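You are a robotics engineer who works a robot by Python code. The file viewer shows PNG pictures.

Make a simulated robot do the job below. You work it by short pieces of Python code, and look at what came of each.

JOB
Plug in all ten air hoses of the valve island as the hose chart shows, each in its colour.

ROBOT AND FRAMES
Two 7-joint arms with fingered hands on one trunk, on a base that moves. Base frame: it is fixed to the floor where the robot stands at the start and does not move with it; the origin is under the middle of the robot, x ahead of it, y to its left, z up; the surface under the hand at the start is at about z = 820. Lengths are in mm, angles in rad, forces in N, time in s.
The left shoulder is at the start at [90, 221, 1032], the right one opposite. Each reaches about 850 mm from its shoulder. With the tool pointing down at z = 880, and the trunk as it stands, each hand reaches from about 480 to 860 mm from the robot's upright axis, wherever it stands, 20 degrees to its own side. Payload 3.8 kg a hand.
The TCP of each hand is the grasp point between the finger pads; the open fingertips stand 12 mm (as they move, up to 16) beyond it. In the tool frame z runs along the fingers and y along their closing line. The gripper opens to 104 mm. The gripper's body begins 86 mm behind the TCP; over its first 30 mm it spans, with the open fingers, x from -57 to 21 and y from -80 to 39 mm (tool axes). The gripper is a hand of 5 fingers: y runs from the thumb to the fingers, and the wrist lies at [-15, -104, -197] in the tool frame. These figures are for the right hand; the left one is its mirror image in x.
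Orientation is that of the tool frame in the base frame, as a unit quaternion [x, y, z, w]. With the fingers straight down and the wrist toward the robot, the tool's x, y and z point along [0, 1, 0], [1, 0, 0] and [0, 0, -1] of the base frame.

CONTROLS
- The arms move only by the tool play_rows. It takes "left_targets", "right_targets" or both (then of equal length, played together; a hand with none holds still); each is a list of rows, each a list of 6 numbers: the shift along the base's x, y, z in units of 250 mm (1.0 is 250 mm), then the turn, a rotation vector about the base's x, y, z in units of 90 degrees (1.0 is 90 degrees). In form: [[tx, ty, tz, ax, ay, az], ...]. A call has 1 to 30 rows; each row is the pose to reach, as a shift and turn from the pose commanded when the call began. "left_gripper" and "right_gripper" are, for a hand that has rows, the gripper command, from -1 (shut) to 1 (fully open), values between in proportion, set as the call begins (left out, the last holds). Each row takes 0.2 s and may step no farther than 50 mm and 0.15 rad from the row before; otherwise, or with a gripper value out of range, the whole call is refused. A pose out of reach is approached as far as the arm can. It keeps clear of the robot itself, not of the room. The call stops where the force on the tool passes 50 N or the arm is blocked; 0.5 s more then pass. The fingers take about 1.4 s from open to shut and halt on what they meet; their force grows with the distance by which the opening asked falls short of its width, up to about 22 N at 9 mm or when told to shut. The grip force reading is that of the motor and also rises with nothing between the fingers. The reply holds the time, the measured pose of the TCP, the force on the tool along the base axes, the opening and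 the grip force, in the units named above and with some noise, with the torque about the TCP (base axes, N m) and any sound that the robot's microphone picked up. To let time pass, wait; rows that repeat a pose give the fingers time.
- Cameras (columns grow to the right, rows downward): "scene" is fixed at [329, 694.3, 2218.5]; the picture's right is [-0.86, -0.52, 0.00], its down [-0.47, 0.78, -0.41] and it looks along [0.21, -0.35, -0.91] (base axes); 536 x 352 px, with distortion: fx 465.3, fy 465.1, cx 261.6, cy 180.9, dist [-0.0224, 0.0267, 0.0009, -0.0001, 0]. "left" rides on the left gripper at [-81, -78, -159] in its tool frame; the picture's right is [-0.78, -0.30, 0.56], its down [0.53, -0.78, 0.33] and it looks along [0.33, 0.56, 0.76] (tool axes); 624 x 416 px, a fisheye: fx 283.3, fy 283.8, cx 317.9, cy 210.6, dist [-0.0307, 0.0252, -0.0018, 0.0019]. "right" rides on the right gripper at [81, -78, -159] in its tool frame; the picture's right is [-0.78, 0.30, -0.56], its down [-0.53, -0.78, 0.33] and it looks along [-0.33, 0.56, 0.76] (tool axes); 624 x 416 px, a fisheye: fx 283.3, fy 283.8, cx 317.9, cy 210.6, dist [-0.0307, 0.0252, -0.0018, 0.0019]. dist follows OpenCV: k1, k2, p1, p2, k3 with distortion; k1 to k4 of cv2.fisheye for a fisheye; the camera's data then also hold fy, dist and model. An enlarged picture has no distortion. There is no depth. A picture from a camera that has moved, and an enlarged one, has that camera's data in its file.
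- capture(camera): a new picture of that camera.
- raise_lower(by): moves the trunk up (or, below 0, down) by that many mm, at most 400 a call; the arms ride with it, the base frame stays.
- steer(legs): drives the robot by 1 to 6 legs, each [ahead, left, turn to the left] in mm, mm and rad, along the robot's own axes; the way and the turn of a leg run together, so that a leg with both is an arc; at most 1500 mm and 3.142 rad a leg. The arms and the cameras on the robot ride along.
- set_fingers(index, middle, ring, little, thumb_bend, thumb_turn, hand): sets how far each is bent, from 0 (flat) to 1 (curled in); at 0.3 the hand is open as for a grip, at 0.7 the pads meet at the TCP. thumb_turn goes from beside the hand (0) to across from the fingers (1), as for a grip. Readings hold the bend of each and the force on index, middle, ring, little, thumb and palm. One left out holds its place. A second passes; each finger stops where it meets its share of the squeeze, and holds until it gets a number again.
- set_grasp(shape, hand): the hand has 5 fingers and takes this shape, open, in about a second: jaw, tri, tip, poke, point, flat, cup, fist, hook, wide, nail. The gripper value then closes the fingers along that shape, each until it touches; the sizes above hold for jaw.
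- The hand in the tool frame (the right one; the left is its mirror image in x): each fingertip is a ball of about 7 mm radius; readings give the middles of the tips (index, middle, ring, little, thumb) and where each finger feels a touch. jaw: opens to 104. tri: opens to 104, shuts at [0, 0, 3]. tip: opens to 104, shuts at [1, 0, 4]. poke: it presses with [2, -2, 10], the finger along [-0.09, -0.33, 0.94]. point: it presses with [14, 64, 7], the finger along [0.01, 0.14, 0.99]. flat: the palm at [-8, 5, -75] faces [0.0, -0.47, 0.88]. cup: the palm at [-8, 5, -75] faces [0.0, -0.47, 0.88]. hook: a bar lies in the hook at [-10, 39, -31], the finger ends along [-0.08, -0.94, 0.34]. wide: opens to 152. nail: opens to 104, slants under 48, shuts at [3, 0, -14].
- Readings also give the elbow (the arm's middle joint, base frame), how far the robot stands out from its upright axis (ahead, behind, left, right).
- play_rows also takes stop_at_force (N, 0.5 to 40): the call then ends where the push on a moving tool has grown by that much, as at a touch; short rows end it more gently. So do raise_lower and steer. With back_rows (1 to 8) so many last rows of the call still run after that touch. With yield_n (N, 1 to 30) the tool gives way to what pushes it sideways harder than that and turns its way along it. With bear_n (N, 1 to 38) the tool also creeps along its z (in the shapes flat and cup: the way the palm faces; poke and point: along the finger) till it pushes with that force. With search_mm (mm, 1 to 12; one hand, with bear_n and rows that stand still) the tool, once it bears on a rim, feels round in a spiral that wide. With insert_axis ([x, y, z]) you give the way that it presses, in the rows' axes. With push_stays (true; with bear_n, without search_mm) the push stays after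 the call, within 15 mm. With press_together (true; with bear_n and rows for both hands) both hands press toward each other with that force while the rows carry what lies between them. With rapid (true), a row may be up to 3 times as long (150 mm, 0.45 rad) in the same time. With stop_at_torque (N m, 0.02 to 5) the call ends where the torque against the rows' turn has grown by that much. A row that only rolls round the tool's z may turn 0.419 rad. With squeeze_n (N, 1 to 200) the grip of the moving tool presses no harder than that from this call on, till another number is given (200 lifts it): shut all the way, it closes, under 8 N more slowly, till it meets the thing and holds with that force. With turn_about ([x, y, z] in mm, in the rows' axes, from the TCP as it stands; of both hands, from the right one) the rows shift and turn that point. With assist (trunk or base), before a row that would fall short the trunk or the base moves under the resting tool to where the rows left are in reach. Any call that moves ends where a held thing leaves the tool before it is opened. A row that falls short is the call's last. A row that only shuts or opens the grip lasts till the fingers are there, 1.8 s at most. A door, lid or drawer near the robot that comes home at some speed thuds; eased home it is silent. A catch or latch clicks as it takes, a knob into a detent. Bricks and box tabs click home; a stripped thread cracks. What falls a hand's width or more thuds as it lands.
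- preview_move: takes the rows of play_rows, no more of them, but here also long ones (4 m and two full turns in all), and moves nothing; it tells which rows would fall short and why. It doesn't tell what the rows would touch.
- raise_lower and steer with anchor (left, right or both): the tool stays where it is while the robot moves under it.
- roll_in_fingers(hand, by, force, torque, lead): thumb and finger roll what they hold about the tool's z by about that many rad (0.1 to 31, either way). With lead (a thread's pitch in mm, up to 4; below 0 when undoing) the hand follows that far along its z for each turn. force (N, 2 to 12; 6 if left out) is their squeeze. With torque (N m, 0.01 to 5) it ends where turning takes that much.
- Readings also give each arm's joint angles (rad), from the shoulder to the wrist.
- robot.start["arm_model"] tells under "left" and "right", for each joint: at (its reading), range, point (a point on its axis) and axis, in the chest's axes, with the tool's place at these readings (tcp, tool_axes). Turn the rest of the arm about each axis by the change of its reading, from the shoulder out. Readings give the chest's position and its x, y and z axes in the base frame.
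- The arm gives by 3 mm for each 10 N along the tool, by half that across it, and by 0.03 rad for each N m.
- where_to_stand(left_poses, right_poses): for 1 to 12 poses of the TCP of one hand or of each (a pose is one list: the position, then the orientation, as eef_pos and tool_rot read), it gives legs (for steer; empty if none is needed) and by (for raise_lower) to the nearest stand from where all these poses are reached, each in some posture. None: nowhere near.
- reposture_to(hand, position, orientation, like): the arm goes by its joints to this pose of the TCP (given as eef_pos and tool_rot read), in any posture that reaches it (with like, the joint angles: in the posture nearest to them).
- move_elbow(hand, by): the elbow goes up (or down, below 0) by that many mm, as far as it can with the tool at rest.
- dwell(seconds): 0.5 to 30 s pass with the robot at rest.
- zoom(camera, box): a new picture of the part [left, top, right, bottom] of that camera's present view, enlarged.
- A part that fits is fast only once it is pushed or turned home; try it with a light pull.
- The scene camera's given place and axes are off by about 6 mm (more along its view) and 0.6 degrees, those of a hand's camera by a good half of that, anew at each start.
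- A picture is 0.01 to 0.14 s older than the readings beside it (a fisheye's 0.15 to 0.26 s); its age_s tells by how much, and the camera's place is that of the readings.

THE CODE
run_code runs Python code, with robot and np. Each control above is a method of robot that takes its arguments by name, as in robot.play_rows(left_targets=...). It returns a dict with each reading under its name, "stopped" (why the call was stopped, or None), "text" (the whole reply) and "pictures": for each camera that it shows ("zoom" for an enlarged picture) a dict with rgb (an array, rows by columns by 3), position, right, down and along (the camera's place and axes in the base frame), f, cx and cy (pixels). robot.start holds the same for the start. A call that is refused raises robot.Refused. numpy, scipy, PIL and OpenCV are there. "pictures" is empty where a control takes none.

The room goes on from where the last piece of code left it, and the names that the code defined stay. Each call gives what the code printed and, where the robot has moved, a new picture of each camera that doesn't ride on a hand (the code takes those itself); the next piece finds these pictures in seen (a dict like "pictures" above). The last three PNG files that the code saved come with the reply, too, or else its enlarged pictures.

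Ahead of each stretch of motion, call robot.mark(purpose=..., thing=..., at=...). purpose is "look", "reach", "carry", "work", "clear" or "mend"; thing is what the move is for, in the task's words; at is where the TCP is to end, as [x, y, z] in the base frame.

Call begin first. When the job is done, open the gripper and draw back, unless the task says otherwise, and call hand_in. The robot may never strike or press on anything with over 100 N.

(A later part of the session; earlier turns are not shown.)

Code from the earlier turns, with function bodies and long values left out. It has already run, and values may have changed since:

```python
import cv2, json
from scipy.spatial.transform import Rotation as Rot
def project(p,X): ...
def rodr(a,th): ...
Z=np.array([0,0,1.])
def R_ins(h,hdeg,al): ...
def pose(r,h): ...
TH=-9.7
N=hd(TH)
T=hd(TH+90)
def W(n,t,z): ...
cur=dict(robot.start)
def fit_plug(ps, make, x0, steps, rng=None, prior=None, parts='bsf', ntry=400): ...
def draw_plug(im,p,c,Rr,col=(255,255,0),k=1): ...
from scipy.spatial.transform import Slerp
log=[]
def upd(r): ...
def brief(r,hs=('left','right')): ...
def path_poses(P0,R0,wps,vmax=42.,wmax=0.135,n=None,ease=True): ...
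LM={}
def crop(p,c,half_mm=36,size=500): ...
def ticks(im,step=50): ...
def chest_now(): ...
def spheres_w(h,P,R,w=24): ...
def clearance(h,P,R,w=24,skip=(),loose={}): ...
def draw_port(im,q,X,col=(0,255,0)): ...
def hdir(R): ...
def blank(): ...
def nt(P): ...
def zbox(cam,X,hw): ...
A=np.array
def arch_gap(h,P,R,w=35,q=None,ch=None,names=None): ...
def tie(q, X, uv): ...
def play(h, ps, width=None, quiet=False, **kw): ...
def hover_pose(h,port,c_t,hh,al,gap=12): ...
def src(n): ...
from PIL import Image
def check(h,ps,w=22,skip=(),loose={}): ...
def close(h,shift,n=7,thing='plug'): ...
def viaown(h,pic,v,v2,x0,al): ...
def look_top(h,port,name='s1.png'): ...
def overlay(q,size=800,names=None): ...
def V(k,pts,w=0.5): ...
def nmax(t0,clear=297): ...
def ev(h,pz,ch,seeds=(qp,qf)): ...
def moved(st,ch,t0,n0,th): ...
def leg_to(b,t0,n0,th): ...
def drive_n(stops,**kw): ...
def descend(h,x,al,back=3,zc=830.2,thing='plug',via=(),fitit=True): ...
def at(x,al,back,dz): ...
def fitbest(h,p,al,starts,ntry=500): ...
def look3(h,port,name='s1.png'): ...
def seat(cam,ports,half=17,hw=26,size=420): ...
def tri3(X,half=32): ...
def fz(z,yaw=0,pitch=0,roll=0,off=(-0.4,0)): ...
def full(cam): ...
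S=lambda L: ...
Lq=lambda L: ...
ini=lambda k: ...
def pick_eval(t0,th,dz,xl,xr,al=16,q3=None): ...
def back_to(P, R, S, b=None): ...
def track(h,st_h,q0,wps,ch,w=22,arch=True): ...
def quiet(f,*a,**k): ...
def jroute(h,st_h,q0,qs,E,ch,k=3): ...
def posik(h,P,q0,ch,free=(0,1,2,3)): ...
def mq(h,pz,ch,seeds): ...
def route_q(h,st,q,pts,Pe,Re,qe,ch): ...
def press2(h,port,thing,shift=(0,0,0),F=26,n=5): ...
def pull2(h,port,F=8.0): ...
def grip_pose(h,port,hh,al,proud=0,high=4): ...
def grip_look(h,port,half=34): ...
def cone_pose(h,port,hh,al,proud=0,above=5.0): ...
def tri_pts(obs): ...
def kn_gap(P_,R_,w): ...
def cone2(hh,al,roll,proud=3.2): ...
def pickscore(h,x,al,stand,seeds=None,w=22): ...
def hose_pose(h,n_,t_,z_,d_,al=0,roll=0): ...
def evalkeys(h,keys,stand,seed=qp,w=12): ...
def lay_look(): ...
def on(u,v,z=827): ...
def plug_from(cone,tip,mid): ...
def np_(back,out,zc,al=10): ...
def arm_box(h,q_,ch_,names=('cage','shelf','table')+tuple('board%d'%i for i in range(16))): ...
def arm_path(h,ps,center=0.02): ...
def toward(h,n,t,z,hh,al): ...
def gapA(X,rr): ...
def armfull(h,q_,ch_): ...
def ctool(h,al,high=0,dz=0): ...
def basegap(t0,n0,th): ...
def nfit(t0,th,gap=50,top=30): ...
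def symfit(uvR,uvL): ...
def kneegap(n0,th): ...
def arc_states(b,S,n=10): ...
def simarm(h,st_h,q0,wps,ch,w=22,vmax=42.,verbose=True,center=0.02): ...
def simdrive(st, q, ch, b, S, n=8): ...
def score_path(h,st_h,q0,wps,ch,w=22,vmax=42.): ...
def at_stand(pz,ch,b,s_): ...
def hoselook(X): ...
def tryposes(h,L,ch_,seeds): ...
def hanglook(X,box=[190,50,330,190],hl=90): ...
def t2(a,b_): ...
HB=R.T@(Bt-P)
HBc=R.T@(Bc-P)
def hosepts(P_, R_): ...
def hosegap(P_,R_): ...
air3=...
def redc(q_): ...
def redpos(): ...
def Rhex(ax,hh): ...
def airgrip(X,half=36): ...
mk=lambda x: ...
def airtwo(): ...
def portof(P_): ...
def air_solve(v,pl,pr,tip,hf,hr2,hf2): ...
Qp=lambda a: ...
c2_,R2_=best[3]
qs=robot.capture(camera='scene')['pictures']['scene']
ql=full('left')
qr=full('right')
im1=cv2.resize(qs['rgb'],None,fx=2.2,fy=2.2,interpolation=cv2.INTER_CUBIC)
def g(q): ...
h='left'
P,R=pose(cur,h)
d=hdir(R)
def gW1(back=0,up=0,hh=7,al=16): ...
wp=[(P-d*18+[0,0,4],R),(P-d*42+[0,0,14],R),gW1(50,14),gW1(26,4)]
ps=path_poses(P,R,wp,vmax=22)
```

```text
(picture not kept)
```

```python
print(P-LM['AIR'], np.degrees(np.arctan2(d[1],d[0]))-TH)
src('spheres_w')
Pg,Rg=gW1(0,0)
X,rr,Nm=spheres_w('left',Pg,Rg,24); dg=hdir(Rg); lg=np.cross(Z,dg)
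r2=np.linalg.norm(X[:,:2]-LM['W1'][:2],axis=1)
for i in np.argsort(r2-rr)[:8]:
    v=X[i]-LM['W1']; print(Nm[i],rr[i],np.round([v@dg,v@lg,v[2]],1),((X[i]-Pg)@Rg).round(1))
print('plug centre in tool',((c2_-Pg)@Rg).round(1))
for l in log[-14:]:
    print(l['time'],l['left_eef_pos'],l['left_gripper_width'],l['left_ft_force'],l.get('left_touches') or l.get('left_touch') , [x for x in l['text'].split('\n') if 'touch' in x and x.startswith('left')])
blank()
```

```text
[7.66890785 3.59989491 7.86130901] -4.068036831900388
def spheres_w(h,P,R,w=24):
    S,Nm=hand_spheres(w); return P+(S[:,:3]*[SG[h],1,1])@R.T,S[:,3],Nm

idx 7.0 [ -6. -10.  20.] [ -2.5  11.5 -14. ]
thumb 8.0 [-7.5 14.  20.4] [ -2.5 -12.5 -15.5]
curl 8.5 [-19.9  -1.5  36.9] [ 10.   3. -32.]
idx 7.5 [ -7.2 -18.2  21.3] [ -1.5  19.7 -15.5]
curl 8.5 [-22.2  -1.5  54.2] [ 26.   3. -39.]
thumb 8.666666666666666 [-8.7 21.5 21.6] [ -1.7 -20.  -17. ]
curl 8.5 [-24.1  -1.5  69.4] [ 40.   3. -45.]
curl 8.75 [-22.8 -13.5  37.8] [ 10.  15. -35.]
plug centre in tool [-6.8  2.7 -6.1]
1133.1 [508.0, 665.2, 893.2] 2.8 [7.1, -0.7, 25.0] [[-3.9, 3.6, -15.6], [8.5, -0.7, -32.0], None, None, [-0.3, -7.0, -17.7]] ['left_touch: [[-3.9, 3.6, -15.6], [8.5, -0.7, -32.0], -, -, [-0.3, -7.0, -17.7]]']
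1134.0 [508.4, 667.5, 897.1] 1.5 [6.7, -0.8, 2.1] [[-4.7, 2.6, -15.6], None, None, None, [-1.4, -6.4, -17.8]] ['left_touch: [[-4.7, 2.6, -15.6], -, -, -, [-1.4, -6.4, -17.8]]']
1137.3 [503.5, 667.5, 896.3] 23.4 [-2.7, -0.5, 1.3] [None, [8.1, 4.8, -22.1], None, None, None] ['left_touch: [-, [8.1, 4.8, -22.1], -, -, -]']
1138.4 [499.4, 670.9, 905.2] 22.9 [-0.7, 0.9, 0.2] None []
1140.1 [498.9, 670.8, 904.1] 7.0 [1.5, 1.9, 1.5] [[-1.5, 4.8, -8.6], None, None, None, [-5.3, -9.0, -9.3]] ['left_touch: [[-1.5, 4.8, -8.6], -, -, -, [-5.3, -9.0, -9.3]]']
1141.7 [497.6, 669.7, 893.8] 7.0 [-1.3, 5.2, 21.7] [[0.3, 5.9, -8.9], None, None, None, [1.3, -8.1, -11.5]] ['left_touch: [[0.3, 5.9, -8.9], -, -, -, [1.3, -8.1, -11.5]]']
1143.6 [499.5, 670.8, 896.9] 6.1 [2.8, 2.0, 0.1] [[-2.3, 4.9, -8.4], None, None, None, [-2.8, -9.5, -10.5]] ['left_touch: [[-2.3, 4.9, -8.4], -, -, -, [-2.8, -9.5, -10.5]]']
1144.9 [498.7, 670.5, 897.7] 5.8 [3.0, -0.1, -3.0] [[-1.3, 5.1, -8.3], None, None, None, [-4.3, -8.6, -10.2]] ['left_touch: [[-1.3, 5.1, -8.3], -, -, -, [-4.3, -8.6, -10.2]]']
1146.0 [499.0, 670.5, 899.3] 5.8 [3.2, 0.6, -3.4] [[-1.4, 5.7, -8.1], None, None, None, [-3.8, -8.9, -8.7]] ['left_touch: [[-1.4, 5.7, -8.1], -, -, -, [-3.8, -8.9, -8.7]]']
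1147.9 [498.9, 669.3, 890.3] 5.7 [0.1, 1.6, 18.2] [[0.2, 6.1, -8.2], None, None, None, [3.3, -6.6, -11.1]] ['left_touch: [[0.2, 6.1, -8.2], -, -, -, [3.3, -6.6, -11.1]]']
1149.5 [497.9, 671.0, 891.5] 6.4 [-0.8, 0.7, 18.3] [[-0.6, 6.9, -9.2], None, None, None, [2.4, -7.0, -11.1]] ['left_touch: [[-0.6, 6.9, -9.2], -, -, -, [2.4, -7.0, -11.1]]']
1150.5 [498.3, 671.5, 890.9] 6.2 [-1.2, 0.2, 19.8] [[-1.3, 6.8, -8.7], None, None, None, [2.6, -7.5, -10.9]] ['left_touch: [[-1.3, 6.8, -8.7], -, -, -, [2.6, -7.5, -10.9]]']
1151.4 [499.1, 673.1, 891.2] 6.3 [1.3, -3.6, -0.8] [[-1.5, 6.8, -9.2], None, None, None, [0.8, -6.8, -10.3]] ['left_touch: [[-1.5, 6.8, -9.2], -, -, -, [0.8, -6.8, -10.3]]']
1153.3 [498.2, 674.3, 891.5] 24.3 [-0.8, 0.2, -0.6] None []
at 1153 s; pictures: b.png
```

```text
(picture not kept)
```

```python
def gW1(back=0,up=0,hh=7,al=16):
    Rg=R_ins('left',TH+hh,al); dg=hdir(Rg); lg=np.cross(Z,dg)
    return (LM['W1']+dg*(8.1-back)+lg*0.5+Z*(15+up),Rg)
h='left'; P,R=pose(cur,h); d=hdir(R)
ps1=path_poses(P,R,[(P-d*18+[0,0,4],R),(P-d*40+[0,0,14],R)],vmax=14,ease=False)
ps2=path_poses(*ps1[-1],[gW1(48,14),gW1(20,2)],vmax=26)
robot.mark(purpose='clear',thing='red hose plug in AIR',at=[float(v) for v in ps1[-1][0]])
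r=play(h,ps1,quiet=True)
if not r['stopped']:
    robot.mark(purpose='reach',thing='blue hose plug in W1',at=[float(v) for v in gW1()[0]])
    ps2=path_poses(*pose(cur,h),[gW1(48,14),gW1(20,2)],vmax=26)
    r=play(h,ps2+[ps2[-1]])
X=LM['W1']+[0,0,12]
vv=[crop(zbox('left',X,60),X,36,620),crop(zbox('right',X,30),X,36,620)]; P,R=pose(cur,'left'); ims=[]
for q_ in vv:
    im=ticks((255*(q_['rgb']/255.)**0.7).astype(np.uint8)); draw_port(im,q_,LM['W1'])
    for i in (0,4):
        Y=P+R@A(cur['left_fingertips'][i]); u=project(q_,Y); cv2.circle(im,(int(u[0]),int(u[1])),int(7*q_['f']/np.linalg.norm(Y-q_['position'])),(255,255,0),1)
    ims.append(im)
ims.append(seat('left',['AIR'],size=620))
Image.fromarray(np.hstack(ims)).save('s1.png')
```

```text
t 1156.7 stopped None
  left pos [459.2, 568.4, 901.4] F [-1.1, 1.0, -0.4] w 24.2 ff [0.0, 0.0, 0.1, 0.0, 0.0, 0.0] q [0.56, 0.41, -1.26, 1.54, -0.56, -0.06, -0.18]
  > left joints allow a turn about the tool's z of: [3.142, -0.873]
  > stops so far: 4
at 1157 s; pictures: scene, s1.png
```

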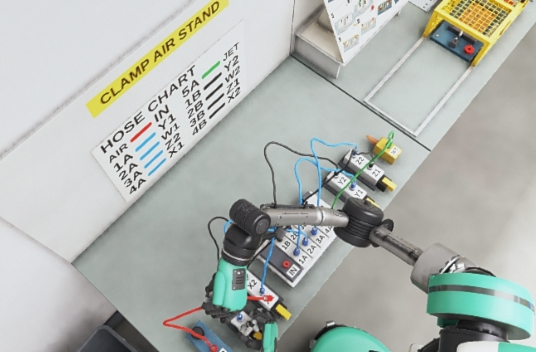

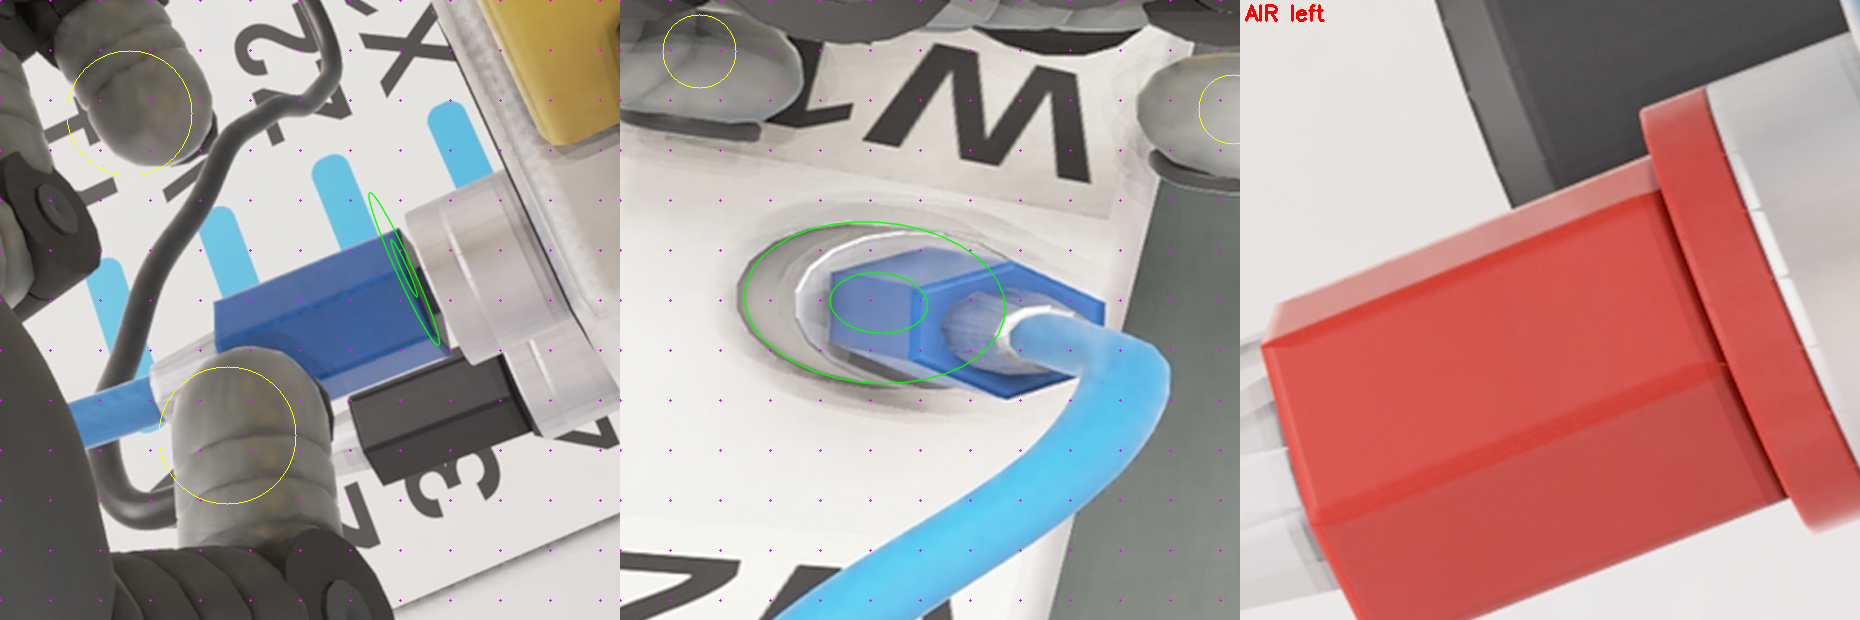

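```python
qL=zbox('left',X,60); qR=zbox('right',X,30)
# tie right cam on the left fingertips
P,R=pose(cur,'left'); mid=P+R@(A(cur['left_fingertips'][0])+A(cur['left_fingertips'][4]))/2
vR,offR=tie(vv[1],mid,(970,90) if False else (350,90)); print(offR.round(1))
top=tri_pts([(vv[0],(224,356)),(vR,(390,328))]); print('plug top',(top-LM['W1']).round(1))
c0=top-[0,0,12]; R0=R2_
qR2=dict(qR); qR2['position']=qR['position']+offR
x,s=fit_plug([qL,qR2],mk,np.zeros(6),[1,1,1,2,2,4],rng=(2,2,2,2,2,8),ntry=300)
c3,R3=mk(x); print(x.round(1),s,(c3-LM['W1']).round(1),R3.round(2))
ims=[]
for q_ in (vv[0],vR):
    im=(255*(q_['rgb']/255.)**0.7).astype(np.uint8).copy(); draw_plug(im,q_,c3,R3); ims.append(im)
Image.fromarray(np.hstack(ims)).save('s1.png')
print('in tool',((c3-P)@R).round(1), 'hex heading',np.degrees(np.arctan2(R3[1,2],R3[0,2]))-TH)
```

```text
[-1.   1.1  0.4]
plug top [-0.2  2.2 23.6]
[ 0.4  1.3 -0.9 -0.  -0.6  3.7] 0.23132416387667581 [ 0.1  3.5 10.7] [[-0.01 -0.02  1.  ]
 [ 0.05  1.    0.02]
 [-1.    0.05 -0.01]]
in tool [-3.2 -3.3 14.4] hex heading 10.80154159045794
at 1157 s; pictures: s1.png
```

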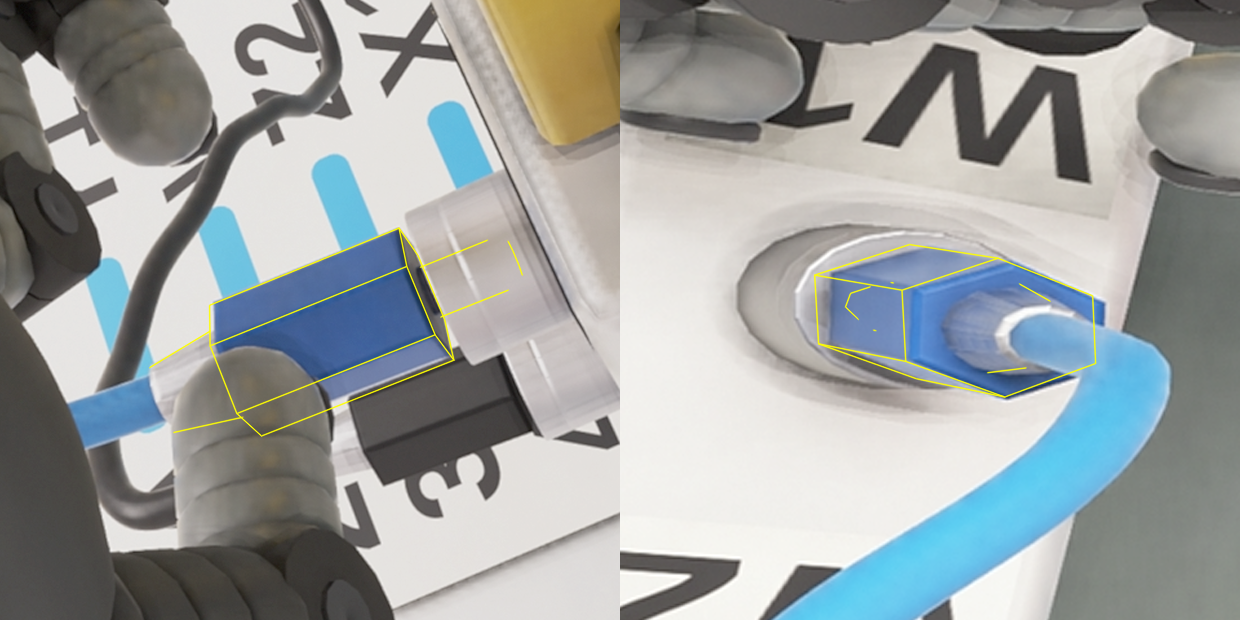

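```python
cW=c3+A([0.1,0.6,0]); Rg=R_ins('left',TH+9,16); dg=hdir(Rg)
Pg=cW+dg*8.3+Z*2.0+Rg[:,1]*0.65
print(((cW-Pg)@Rg).round(1))
robot.mark(purpose='reach',thing='blue hose plug in W1',at=[float(v) for v in Pg])
ps=path_poses(*pose(cur,'left'),[(Pg-dg*11+Z*0.5,Rg),(Pg,Rg)],vmax=9,ease=False)
r=play('left',ps+[ps[-1]],stop_at_force=5)
def w1pics():
    X=LM['W1']+[0,2,12]
    vv=[crop(zbox('left',X,60),X,30,700),crop(zbox('right',X,30),X,30,700)]
    Image.fromarray(np.hstack([ticks((255*(q_['rgb']/255.)**0.7).astype(np.uint8)) for q_ in vv])).save('s1.png'); return vv
vv=w1pics()
```

```text
[-4.2 -0.7 -7.4]
t 1158.0 stopped None
  left pos [481.7, 571.2, 895.3] F [-0.3, 0.7, 0.5] w 24.2 ff [0.0, 0.1, 0.0, 0.1, 0.0, 0.0] q [0.55, 0.35, -1.22, 1.45, -0.57, -0.05, -0.19]
  > left joints allow a turn about the tool's z of: [2.793, -0.873]
  > stops so far: 4
at 1158 s; pictures: scene, s1.png
```

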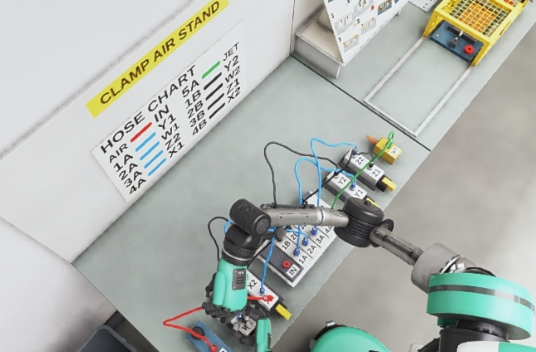

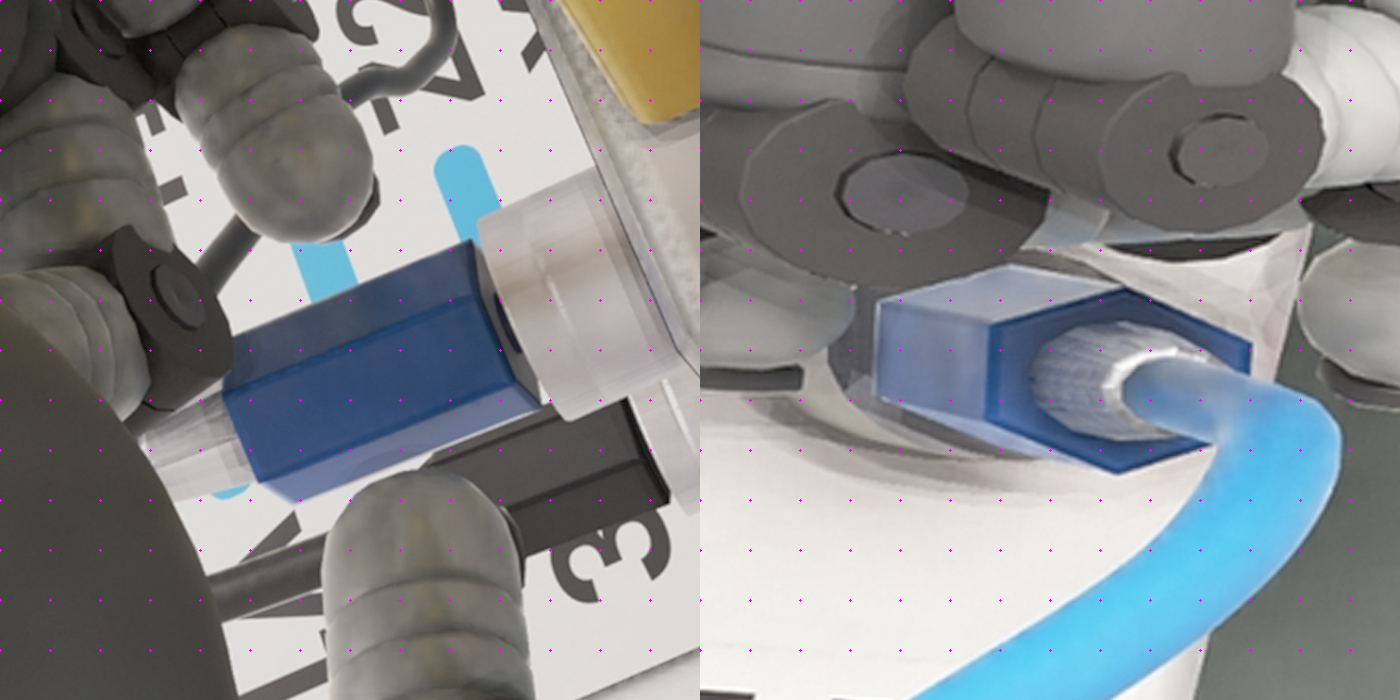

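```python
robot.mark(purpose='work',thing='press blue hose plug home in W1',at=[float(v) for v in pose(cur,'left')[0]-[0,0,3]])
r=close('left',(0,0,0),n=5); print([x for x in r['text'].split('\n') if 'touch' in x and x.startswith('left')])
if r['left_gripper_width']>4.5:
    r=upd(robot.play_rows(left_targets=[[0,0,0,0,0,0]]*5,bear_n=22,insert_axis=[0,0,-1])); brief(r,['left']); print([x for x in r['text'].split('\n') if 'touch' in x and x.startswith('left')])
vv=w1pics()
```

```text
close: t 1160.5 w 10.4 motor 11.3 [9.7, 0.1, 0.0, 0.1, 8.8, 0.0] F [-0.1, -0.5, 2.4] [482.4, 570.4, 896.3] None
['left_touch: [[-3.7, 7.6, -10.4], -, -, -, [-6.2, -7.8, -8.7]]']
t 1161.9 stopped None
  left pos [482.3, 570.6, 888.6] F [-1.7, 1.6, 17.6] w 9.9 ff [26.8, 0.0, 0.0, 0.0, 24.0, 0.0] q [0.51, 0.32, -1.17, 1.41, -0.6, -0.01, -0.21]
  > left_mean force: [-0.02, 0.99, 13.13]
  > left_touch: [[-2.2, 6.9, -10.7], -, -, -, [-0.1, -7.8, -11.5]]
  > right_mean force: [0.03, 0.35, -0.44]
  > left joints allow a turn about the tool's z of: [2.618, -0.873]
  > stops so far: 4
['left_touch: [[-2.2, 6.9, -10.7], -, -, -, [-0.1, -7.8, -11.5]]']
at 1162 s; pictures: scene, s1.png
```

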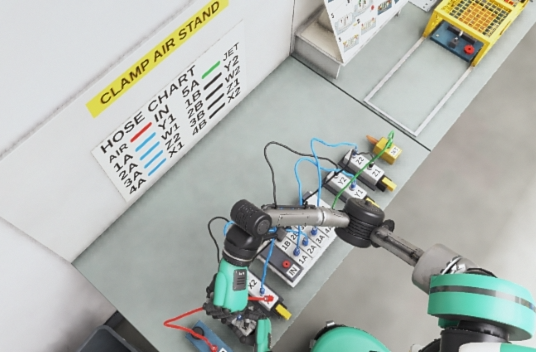

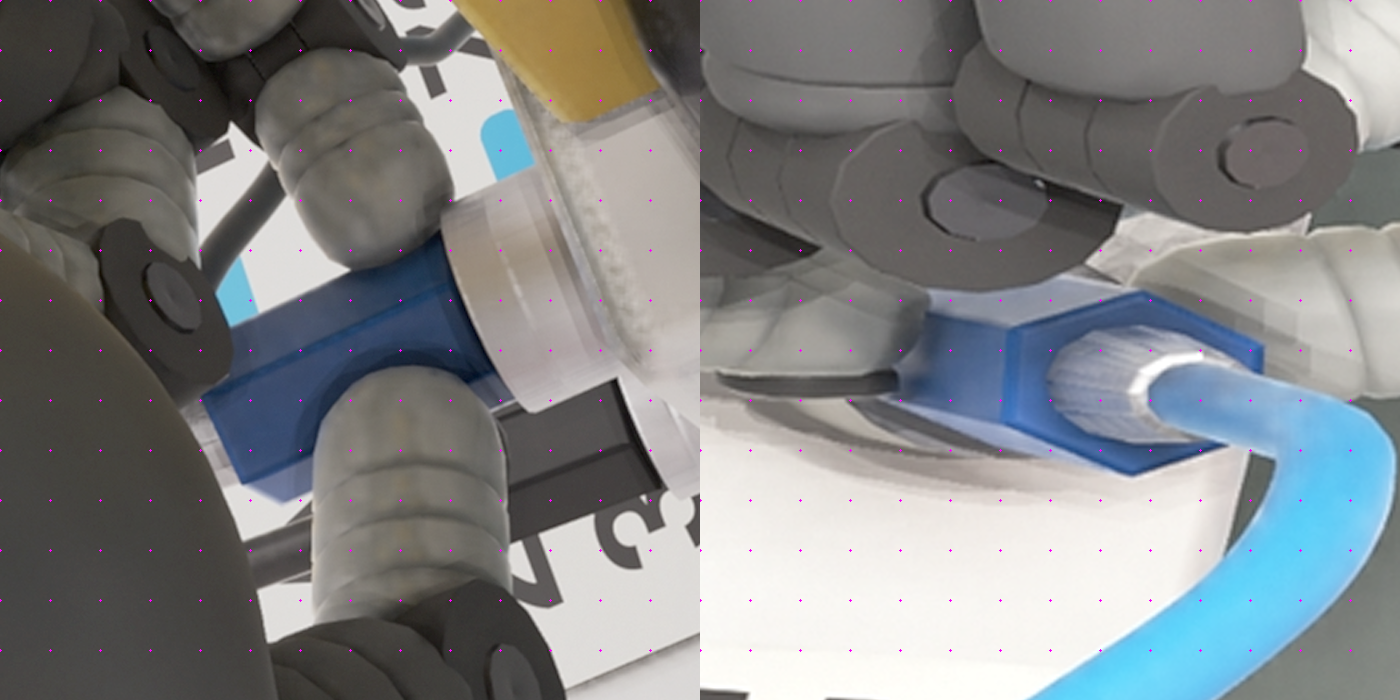

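```python
r=pull2('left','W1',F=3.0); vv=w1pics()
```

```text
t 1163.9 stopped None
  left pos [481.1, 570.2, 890.2] F [-0.7, -2.3, -2.8] w 9.8 ff [22.4, 0.0, 0.0, 0.0, 21.2, 0.1] q [0.54, 0.34, -1.21, 1.44, -0.58, -0.04, -0.2]
  > left_mean force: [-0.03, -1.31, -0.49]
  > left_touch: [[-1.3, 6.8, -9.2], -, -, -, [-1.7, -7.2, -10.5]]
  > right_mean force: [-0.22, 0.28, -0.74]
  > left joints allow a turn about the tool's z of: [2.793, -0.873]
  > stops so far: 4
at 1164 s; pictures: scene, s1.png
```

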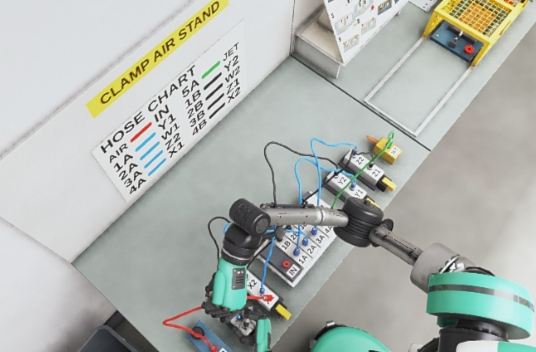

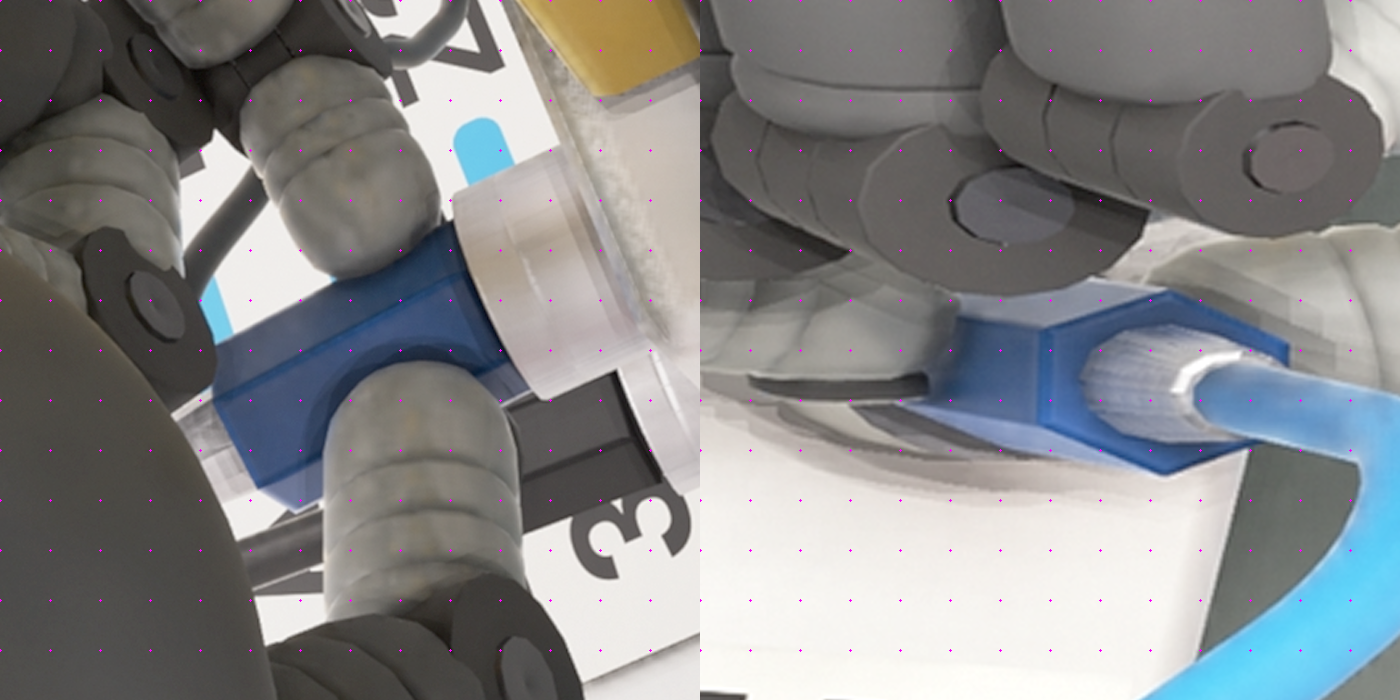

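```python
X=W(325,590,1122)
v=air3(X,half=45,hw=(40,60,26))
print(HB if 'HB' in globals() else None, HBc)
```

```text
[186.72638271   5.11713188   8.36700022] [145.05539631   4.81109255  -6.49182001]
at 1164 s; pictures: s1.png
```

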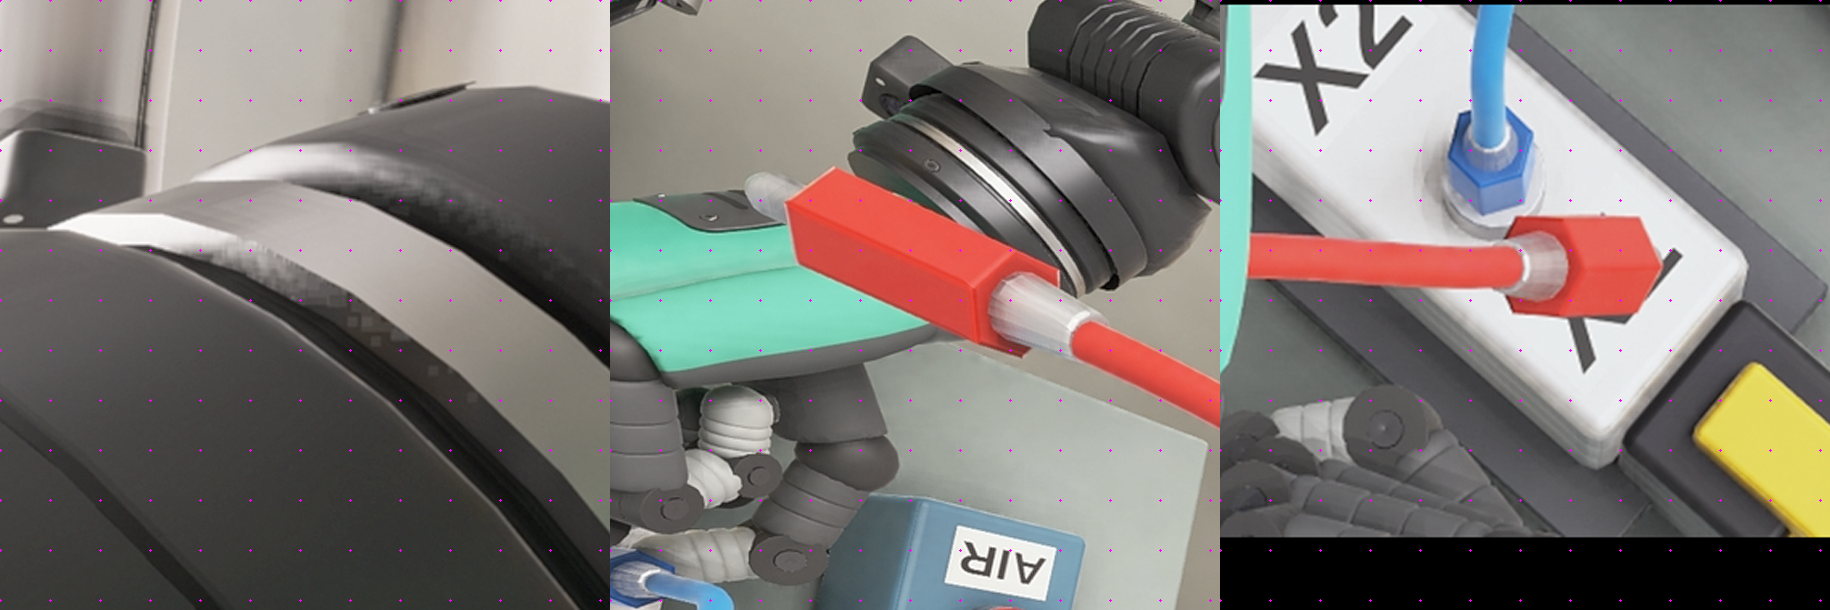

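```python
topP=tri_pts([(v[1],(1020-610,307)),(v[2],(1541-1220,266))]); coneP=tri_pts([(v[1],(1085-610,337)),(v[2],(1518-1220,268))]); botP=tri_pts([(v[1],(832-610,222)),(v[2],(1625-1220,264))])
ax=botP-coneP; print(np.linalg.norm(botP-topP),np.linalg.norm(coneP-topP)); ax/=np.linalg.norm(ax); cc=(topP+botP)/2
print(nt(cc),np.round([ax@N,ax@T,ax[2]],2))
best=None
for hh0 in (0,20,40):
    c0=cc; R0=Rhex(ax,hh0)
    x,s=fit_plug([v[1],v[2]],mk,np.zeros(6),[1,1,1,2,2,4],rng=(2,2,2,4,4,4),ntry=200)
    print(hh0,x.round(1),s)
    if best is None or s>best[0]: best=(s,)+mk(x)
_,cP,RP=best
ims=[]
for q_ in v[1:]:
    im=(255*(q_['rgb']/255.)**0.7).astype(np.uint8).copy(); draw_plug(im,q_,cP,RP); ims.append(im)
Image.fromarray(np.hstack(ims)).save('s1.png')
print(nt(cP),np.round(np.array([N,T,Z])@RP,2))
```

```text
25.45438658114489 8.827642816852718
[322, 583, 1137] [-0.26 -0.43 -0.86]
0 [  1.3   1.1   0.2  -6.7  -6.9 -17.4] 0.30528913722805834
20 [ 1.3  1.1  0.5  6.6  8.2 17.8] 0.3068501829217777
40 [ 1.3  1.1  0.5 -0.6  0.1 -0.7] 0.3052385965630633
[323, 584, 1137] [[-0.26 -0.62  0.74]
 [-0.44  0.76  0.49]
 [-0.86 -0.19 -0.47]]
at 1164 s; pictures: s1.png
```

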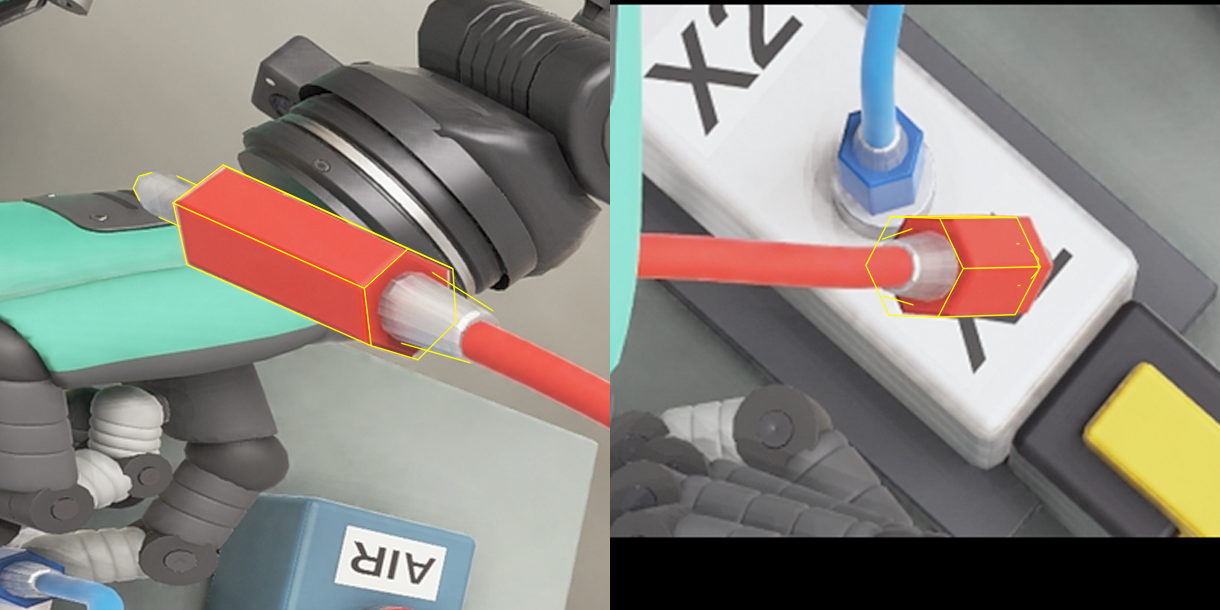

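```python
def gripL(c,Rp,al=18,back=0,ct=(-4.0,-0.7,-8.3)):
    a=np.radians(al); ax_,zp=Rp[:,0],Rp[:,2]
    z_=np.cos(a)*zp+np.sin(a)*ax_; x_=np.sin(a)*zp-np.cos(a)*ax_; Rg=np.array([x_,np.cross(z_,x_),z_]).T
    return c-Rg@A(ct)-zp*back,Rg
RP2=rodr(RP[:,0],np.radians(60))@RP
print(np.round(np.array([N,T,Z])@RP2,2))
h='left'; P,R=pose(cur,h); d=hdir(R); ch=chest_now(); q0=A(cur['left_joint angles'])
for al in (18,):
    wp=[(P-d*14+[0,0,5],R),(P-d*46+[0,0,30],R),(W(270,632,1020),Rot.from_matrix(R).as_matrix()@np.eye(3)),gripL(cP,RP2,al,70),gripL(cP,RP2,al,30)]
    Rm=Slerp([0,1],Rot.from_matrix([R,wp[-1][1]]))(0.45).as_matrix(); wp[2]=(W(268,628,1020),Rm)
    st,q1=simarm(h,(P,R),q0,wp+[gripL(cP,RP2,al,0)],ch,w=28)
    ps=path_poses(P,R,wp); check(h,ps,w=28,skip=('W1',))
    # clearance from the hanging plug
    pl=np.array([cP+RP[:,0]*s for s in np.linspace(-60,23,20)])
    print([round(float((np.linalg.norm(spheres_w(h,*p_,28)[0][:,None]-pl[None],axis=2)-spheres_w(h,*p_,28)[1][:,None]).min()-8)) for p_ in ps])
    ct=A([-4.0,-0.7,-8.3])
    for hh in (-35,-23,-10,0):
        hv=hover_pose(h,'IN',ct,hh,al,gap=14); sv=hover_pose(h,'IN',ct,hh,al,gap=-11)
        print('hh',hh,clearance(h,*sv,12,skip=('IN',))[:3],arch_gap(h,*sv,12)[:2],arch_gap(h,*hv,12)[:2], 'open',clearance(h,*sv,22,skip=('IN',))[:2])
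        simarm(h,st,q1,[(W(300,500,1020),Slerp([0,1],Rot.from_matrix([st[1],hv[1]]))(0.6).as_matrix()),hv,sv],ch,w=12)
blank()
```

```text
[[-0.26  0.33  0.91]
 [-0.44  0.8  -0.41]
 [-0.86 -0.5  -0.07]]
left 11 rows; arm (185, 'B2', 19) hand (23, 'B2', 0) margin 0.42 jump 0.19 box (130, 'table') (13.2, 'PW1', 'idx') 
    q [ 1.24  0.58 -1.54  1.76  0.01  0.42  0.31] elbow [-42, 968, 1205]
other (90, 'palm', 'idx', 10) | fixed [(19.0, 'W', 'thumb', 0), (30.1, 'X', 'idx', 0), (32.7, 'Warm', 'thumb', 0)] | arches [(22, 'B2', 'idx', [370, 639, 918], 0), (50, 'B1', 'idx', [369, 544, 918], 0)] | 11 rows every row is in reach
[138, 120, 108, 94, 85, 75, 61, 62, 59, 34, 23]
hh -35 [(0.3, 'Wblk', 'cam'), (2.7, 'Warm', 'cam'), (12.7, 'PX1', 'thumb')] [(18, 'B1', 'thumb', [369, 544, 918]), (30, 'B3', 'idx', [368, 392, 918])] [(18, 'B1', 'thumb', [369, 544, 941]), (27, 'B3', 'idx', [369, 391, 925])] open [(0.3, 'Wblk', 'cam'), (2.7, 'Warm', 'cam')]
left 10 rows; arm (49, 'B2', 19) hand (18, 'B1', 16) margin 0.26 jump 0.24 box (107, 'table') (0.3, 'Wblk', 'cam') 
    q [ 0.94 -0.14 -1.65  0.81 -0.37  0.64 -0.17] elbow [32, 774, 1118]
hh -23 [(14.6, 'Xarm', 'cam'), (16.5, 'P1A', 'idx'), (18.3, 'isl', 'thumb')] [(25, 'B3', 'idx', [368, 392, 918]), (29, 'B1', 'thumb', [369, 544, 918])] [(22, 'B3', 'idx', [369, 391, 925]), (29, 'B1', 'thumb', [369, 544, 933])] open [(13.6, 'P1A', 'idx'), (14.6, 'Xarm', 'cam')]
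left 10 rows; arm (88, 'B2', 19) hand (22, 'B3', 2) margin 0.35 jump 0.19 box (107, 'table') (6.3, 'cIN', 'thumb') 
    q [ 0.87 -0.05 -1.62  1.03 -0.37  0.31 -0.17] elbow [14, 793, 1100]
hh -10 [(11.9, 'P1A', 'idx'), (16.8, 'c1A', 'idx'), (18.3, 'isl', 'thumb')] [(20, 'B3', 'idx', [368, 392, 918]), (44, 'B1', 'thumb', [369, 544, 918])] [(18, 'B3', 'idx', [369, 391, 925]), (44, 'B1', 'thumb', [369, 544, 933])] open [(7.8, 'P1A', 'idx'), (14.0, 'c1A', 'idx')]
left 10 rows; arm (112, 'B1', 19) hand (17, 'B3', 3) margin 0.37 jump 0.18 box (111, 'table') (6.3, 'cIN', 'thumb') 
    q [ 0.75 -0.04 -1.53  1.16 -0.46  0.01 -0.17] elbow [-10, 788, 1076]
hh 0 [(6.6, 'P1A', 'idx'), (14.2, 'c1A', 'idx'), (17.6, 'h1A', 'idx')] [(16, 'B3', 'idx', [368, 392, 918]), (44, 'B2', 'idx', [368, 351, 918])] [(13, 'B3', 'idx', [369, 391, 925]), (43, 'B2', 'idx', [370, 351, 931])] open [(3.3, 'P1A', 'idx'), (11.9, 'c1A', 'idx')]
left 10 rows; arm (130, 'B1', 19) hand (12, 'B3', 3) margin 0.34 jump 0.18 box (117, 'table') (6.3, 'cIN', 'thumb') 
    q [ 0.64 -0.06 -1.47  1.2  -0.62 -0.19 -0.1 ] elbow [-27, 770, 1058]
at 1164 s; pictures: scene, b.png
```

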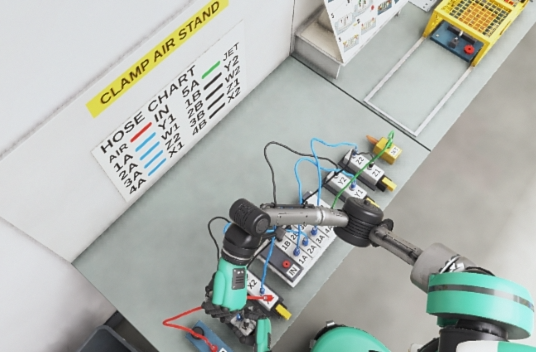

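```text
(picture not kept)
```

```python
h='left'; P,R=pose(cur,h); d=hdir(R)
pre=gripL(cP,RP2,18,28)
P1=P+[0,0,-1.5]
ps=[(P1,R)]*2+path_poses(P1,R,[(P1-d*16+[0,0,5],R),(P1-d*44+[0,0,28],R)],vmax=16,ease=False)
robot.mark(purpose='clear',thing='blue hose plug in W1',at=[float(v) for v in ps[-1][0]])
r=play(h,ps,width=26,quiet=True)
sW=seat('left',['W1','W2','X1'],size=600)
if not r['stopped']:
    Rm=Slerp([0,1],Rot.from_matrix([R,pre[1]]))(0.45).as_matrix()
    robot.mark(purpose='reach',thing='free plug of the red hose',at=[float(v) for v in gripL(cP,RP2,18,0)[0]])
    ps=path_poses(*pose(cur,h),[(W(270,628,1020),Rm),gripL(cP,RP2,18,68),pre])
    r=play(h,ps+[ps[-1]],width=29)
Image.fromarray(sW).save('s0.png')
v=air3(cP,half=45,hw=(70,60,26))
```

```text
t 1169.0 stopped None
  left pos [401.7, 531.5, 1142.9] F [0.0, -0.9, -0.8] w 28.6 ff [0.0, 0.0, 0.0, 0.0, 0.0, 0.1] q [1.23, 0.68, -1.53, 1.87, 0.01, 0.41, 0.29]
  > left joints allow a turn about the tool's z of: [2.269, -1.571]
  > stops so far: 4
at 1170 s; pictures: scene, s0.png, s1.png
```

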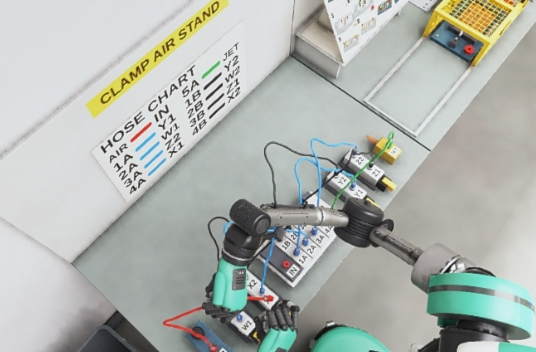

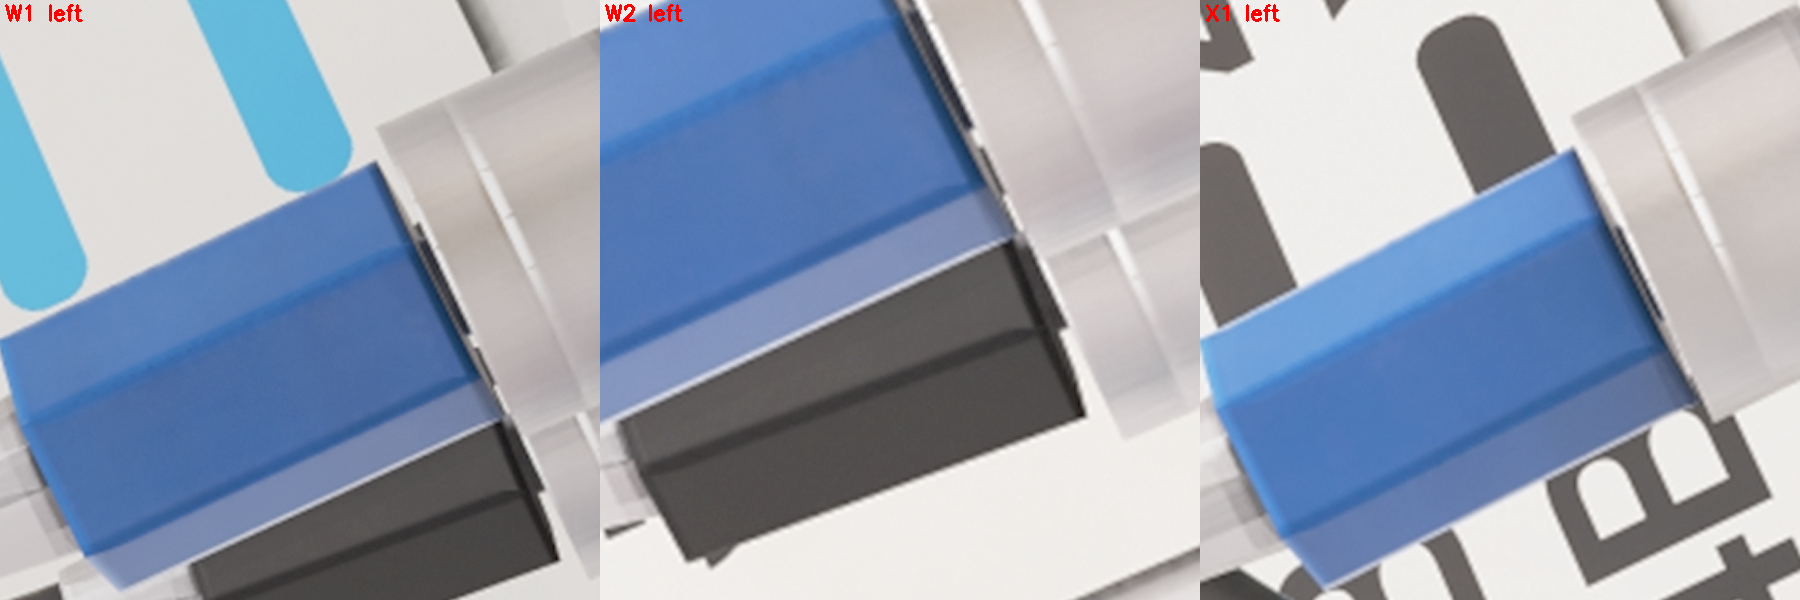

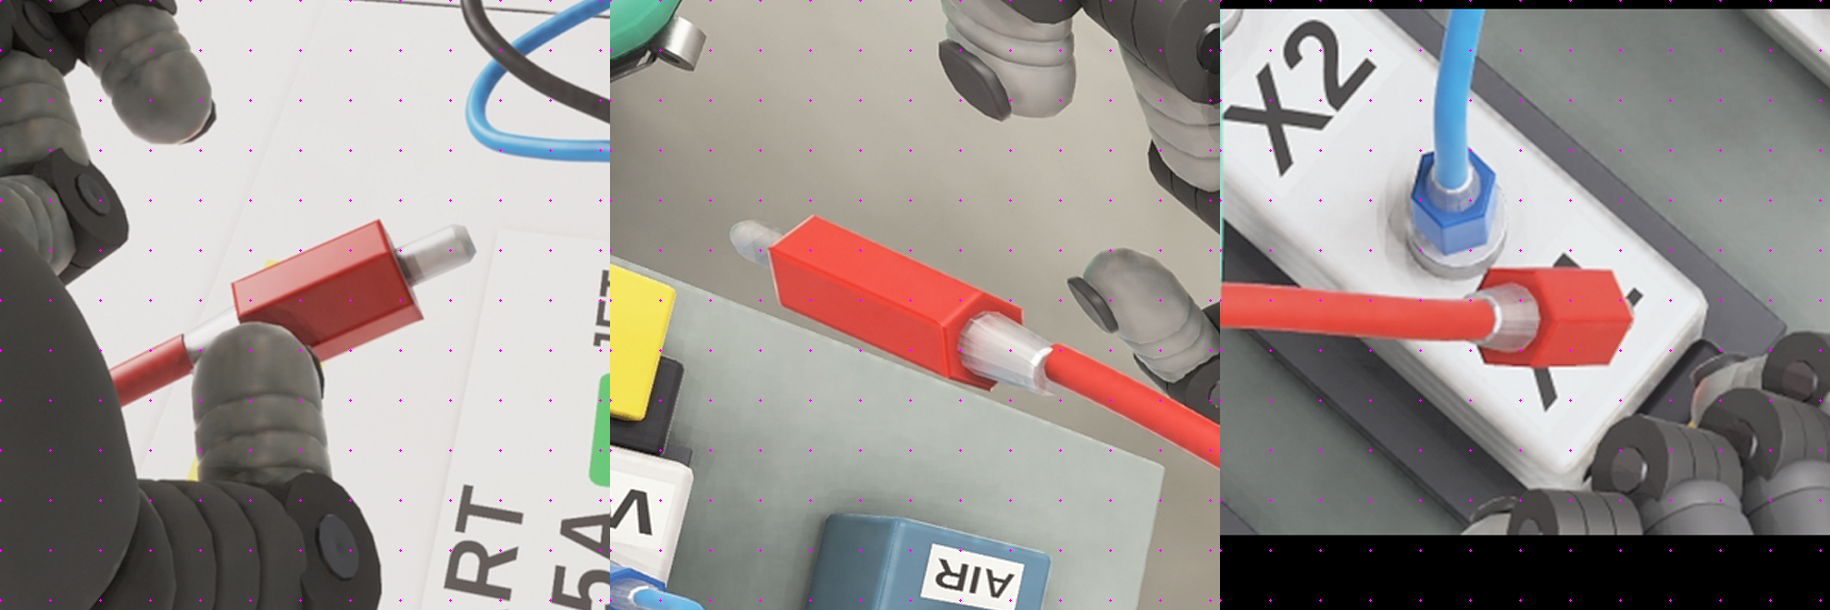

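```python
v2=air3(cP,half=45,hw=(70,60,26)); print([redc(a) for a in v],[redc(a) for a in v2])
P,R=pose(cur,'left'); tips=[P+R@A(cur['left_fingertips'][i]) for i in (0,4)]
print('tips predicted in right cam',[project(v2[1],t_).round() for t_ in tips],'in left cam',[project(v2[0],t_).round() for t_ in tips])
c0,R0=cP,RP2
x,s=fit_plug([v2[0],v2[1]],mk,np.zeros(6),[1,1,1,2,2,4],rng=(5,5,5,4,4,4),ntry=400); cA,RA=mk(x); print(x.round(1),s,'tool',((cA-P)@R).round(1),(R.T@RA).round(2))
x,s=fit_plug([v2[0]],mk,x,[1,1,1,2,2,4],rng=(2,2,2,2,2,2),ntry=200); cB,RB=mk(x); print(x.round(1),s,'tool (left only)',((cB-P)@R).round(1),(R.T@RB).round(2))
ims=[]
for q_ in v2[:2]:
    im=ticks((255*(q_['rgb']/255.)**0.7).astype(np.uint8)); draw_plug(im,q_,cA,RA)
    for Y in tips:
        u=project(q_,Y); cv2.circle(im,(int(u[0]),int(u[1])),int(7*q_['f']/((Y-q_['position'])@A(q_['along']))),(0,255,0),1)
    ims.append(im)
Image.fromarray(np.hstack(ims)).save('s1.png')
```

```text
[(421, 220, np.float64(309.0), np.float64(315.2)), (609, 216, np.float64(338.0), np.float64(324.4)), (412, 266, np.float64(232.7), np.float64(314.9))] [(421, 220, np.float64(309.3), np.float64(315.0)), (609, 216, np.float64(338.0), np.float64(324.4)), (412, 266, np.float64(232.6), np.float64(314.9))]
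tips predicted in right cam [array([416.,  44.]), array([528., 281.])] in left cam [array([151.,  95.]), array([247., 384.])]
[-0.3 -1.5 -3.  -1.  -1.1 -2.3] 0.3109645335366007 tool [-0.8 -2.5 20.4] [[-0.95  0.02  0.3 ]
 [-0.   -1.    0.05]
 [ 0.3   0.05  0.95]]
[-0.6 -1.1 -3.1 -0.1 -0.1 -1.2] 0.3725630075275314 tool (left only) [-1.  -2.7 19.9] [[-0.96  0.01  0.3 ]
 [-0.   -1.    0.02]
 [ 0.3   0.02  0.96]]
at 1170 s; pictures: s1.png
```

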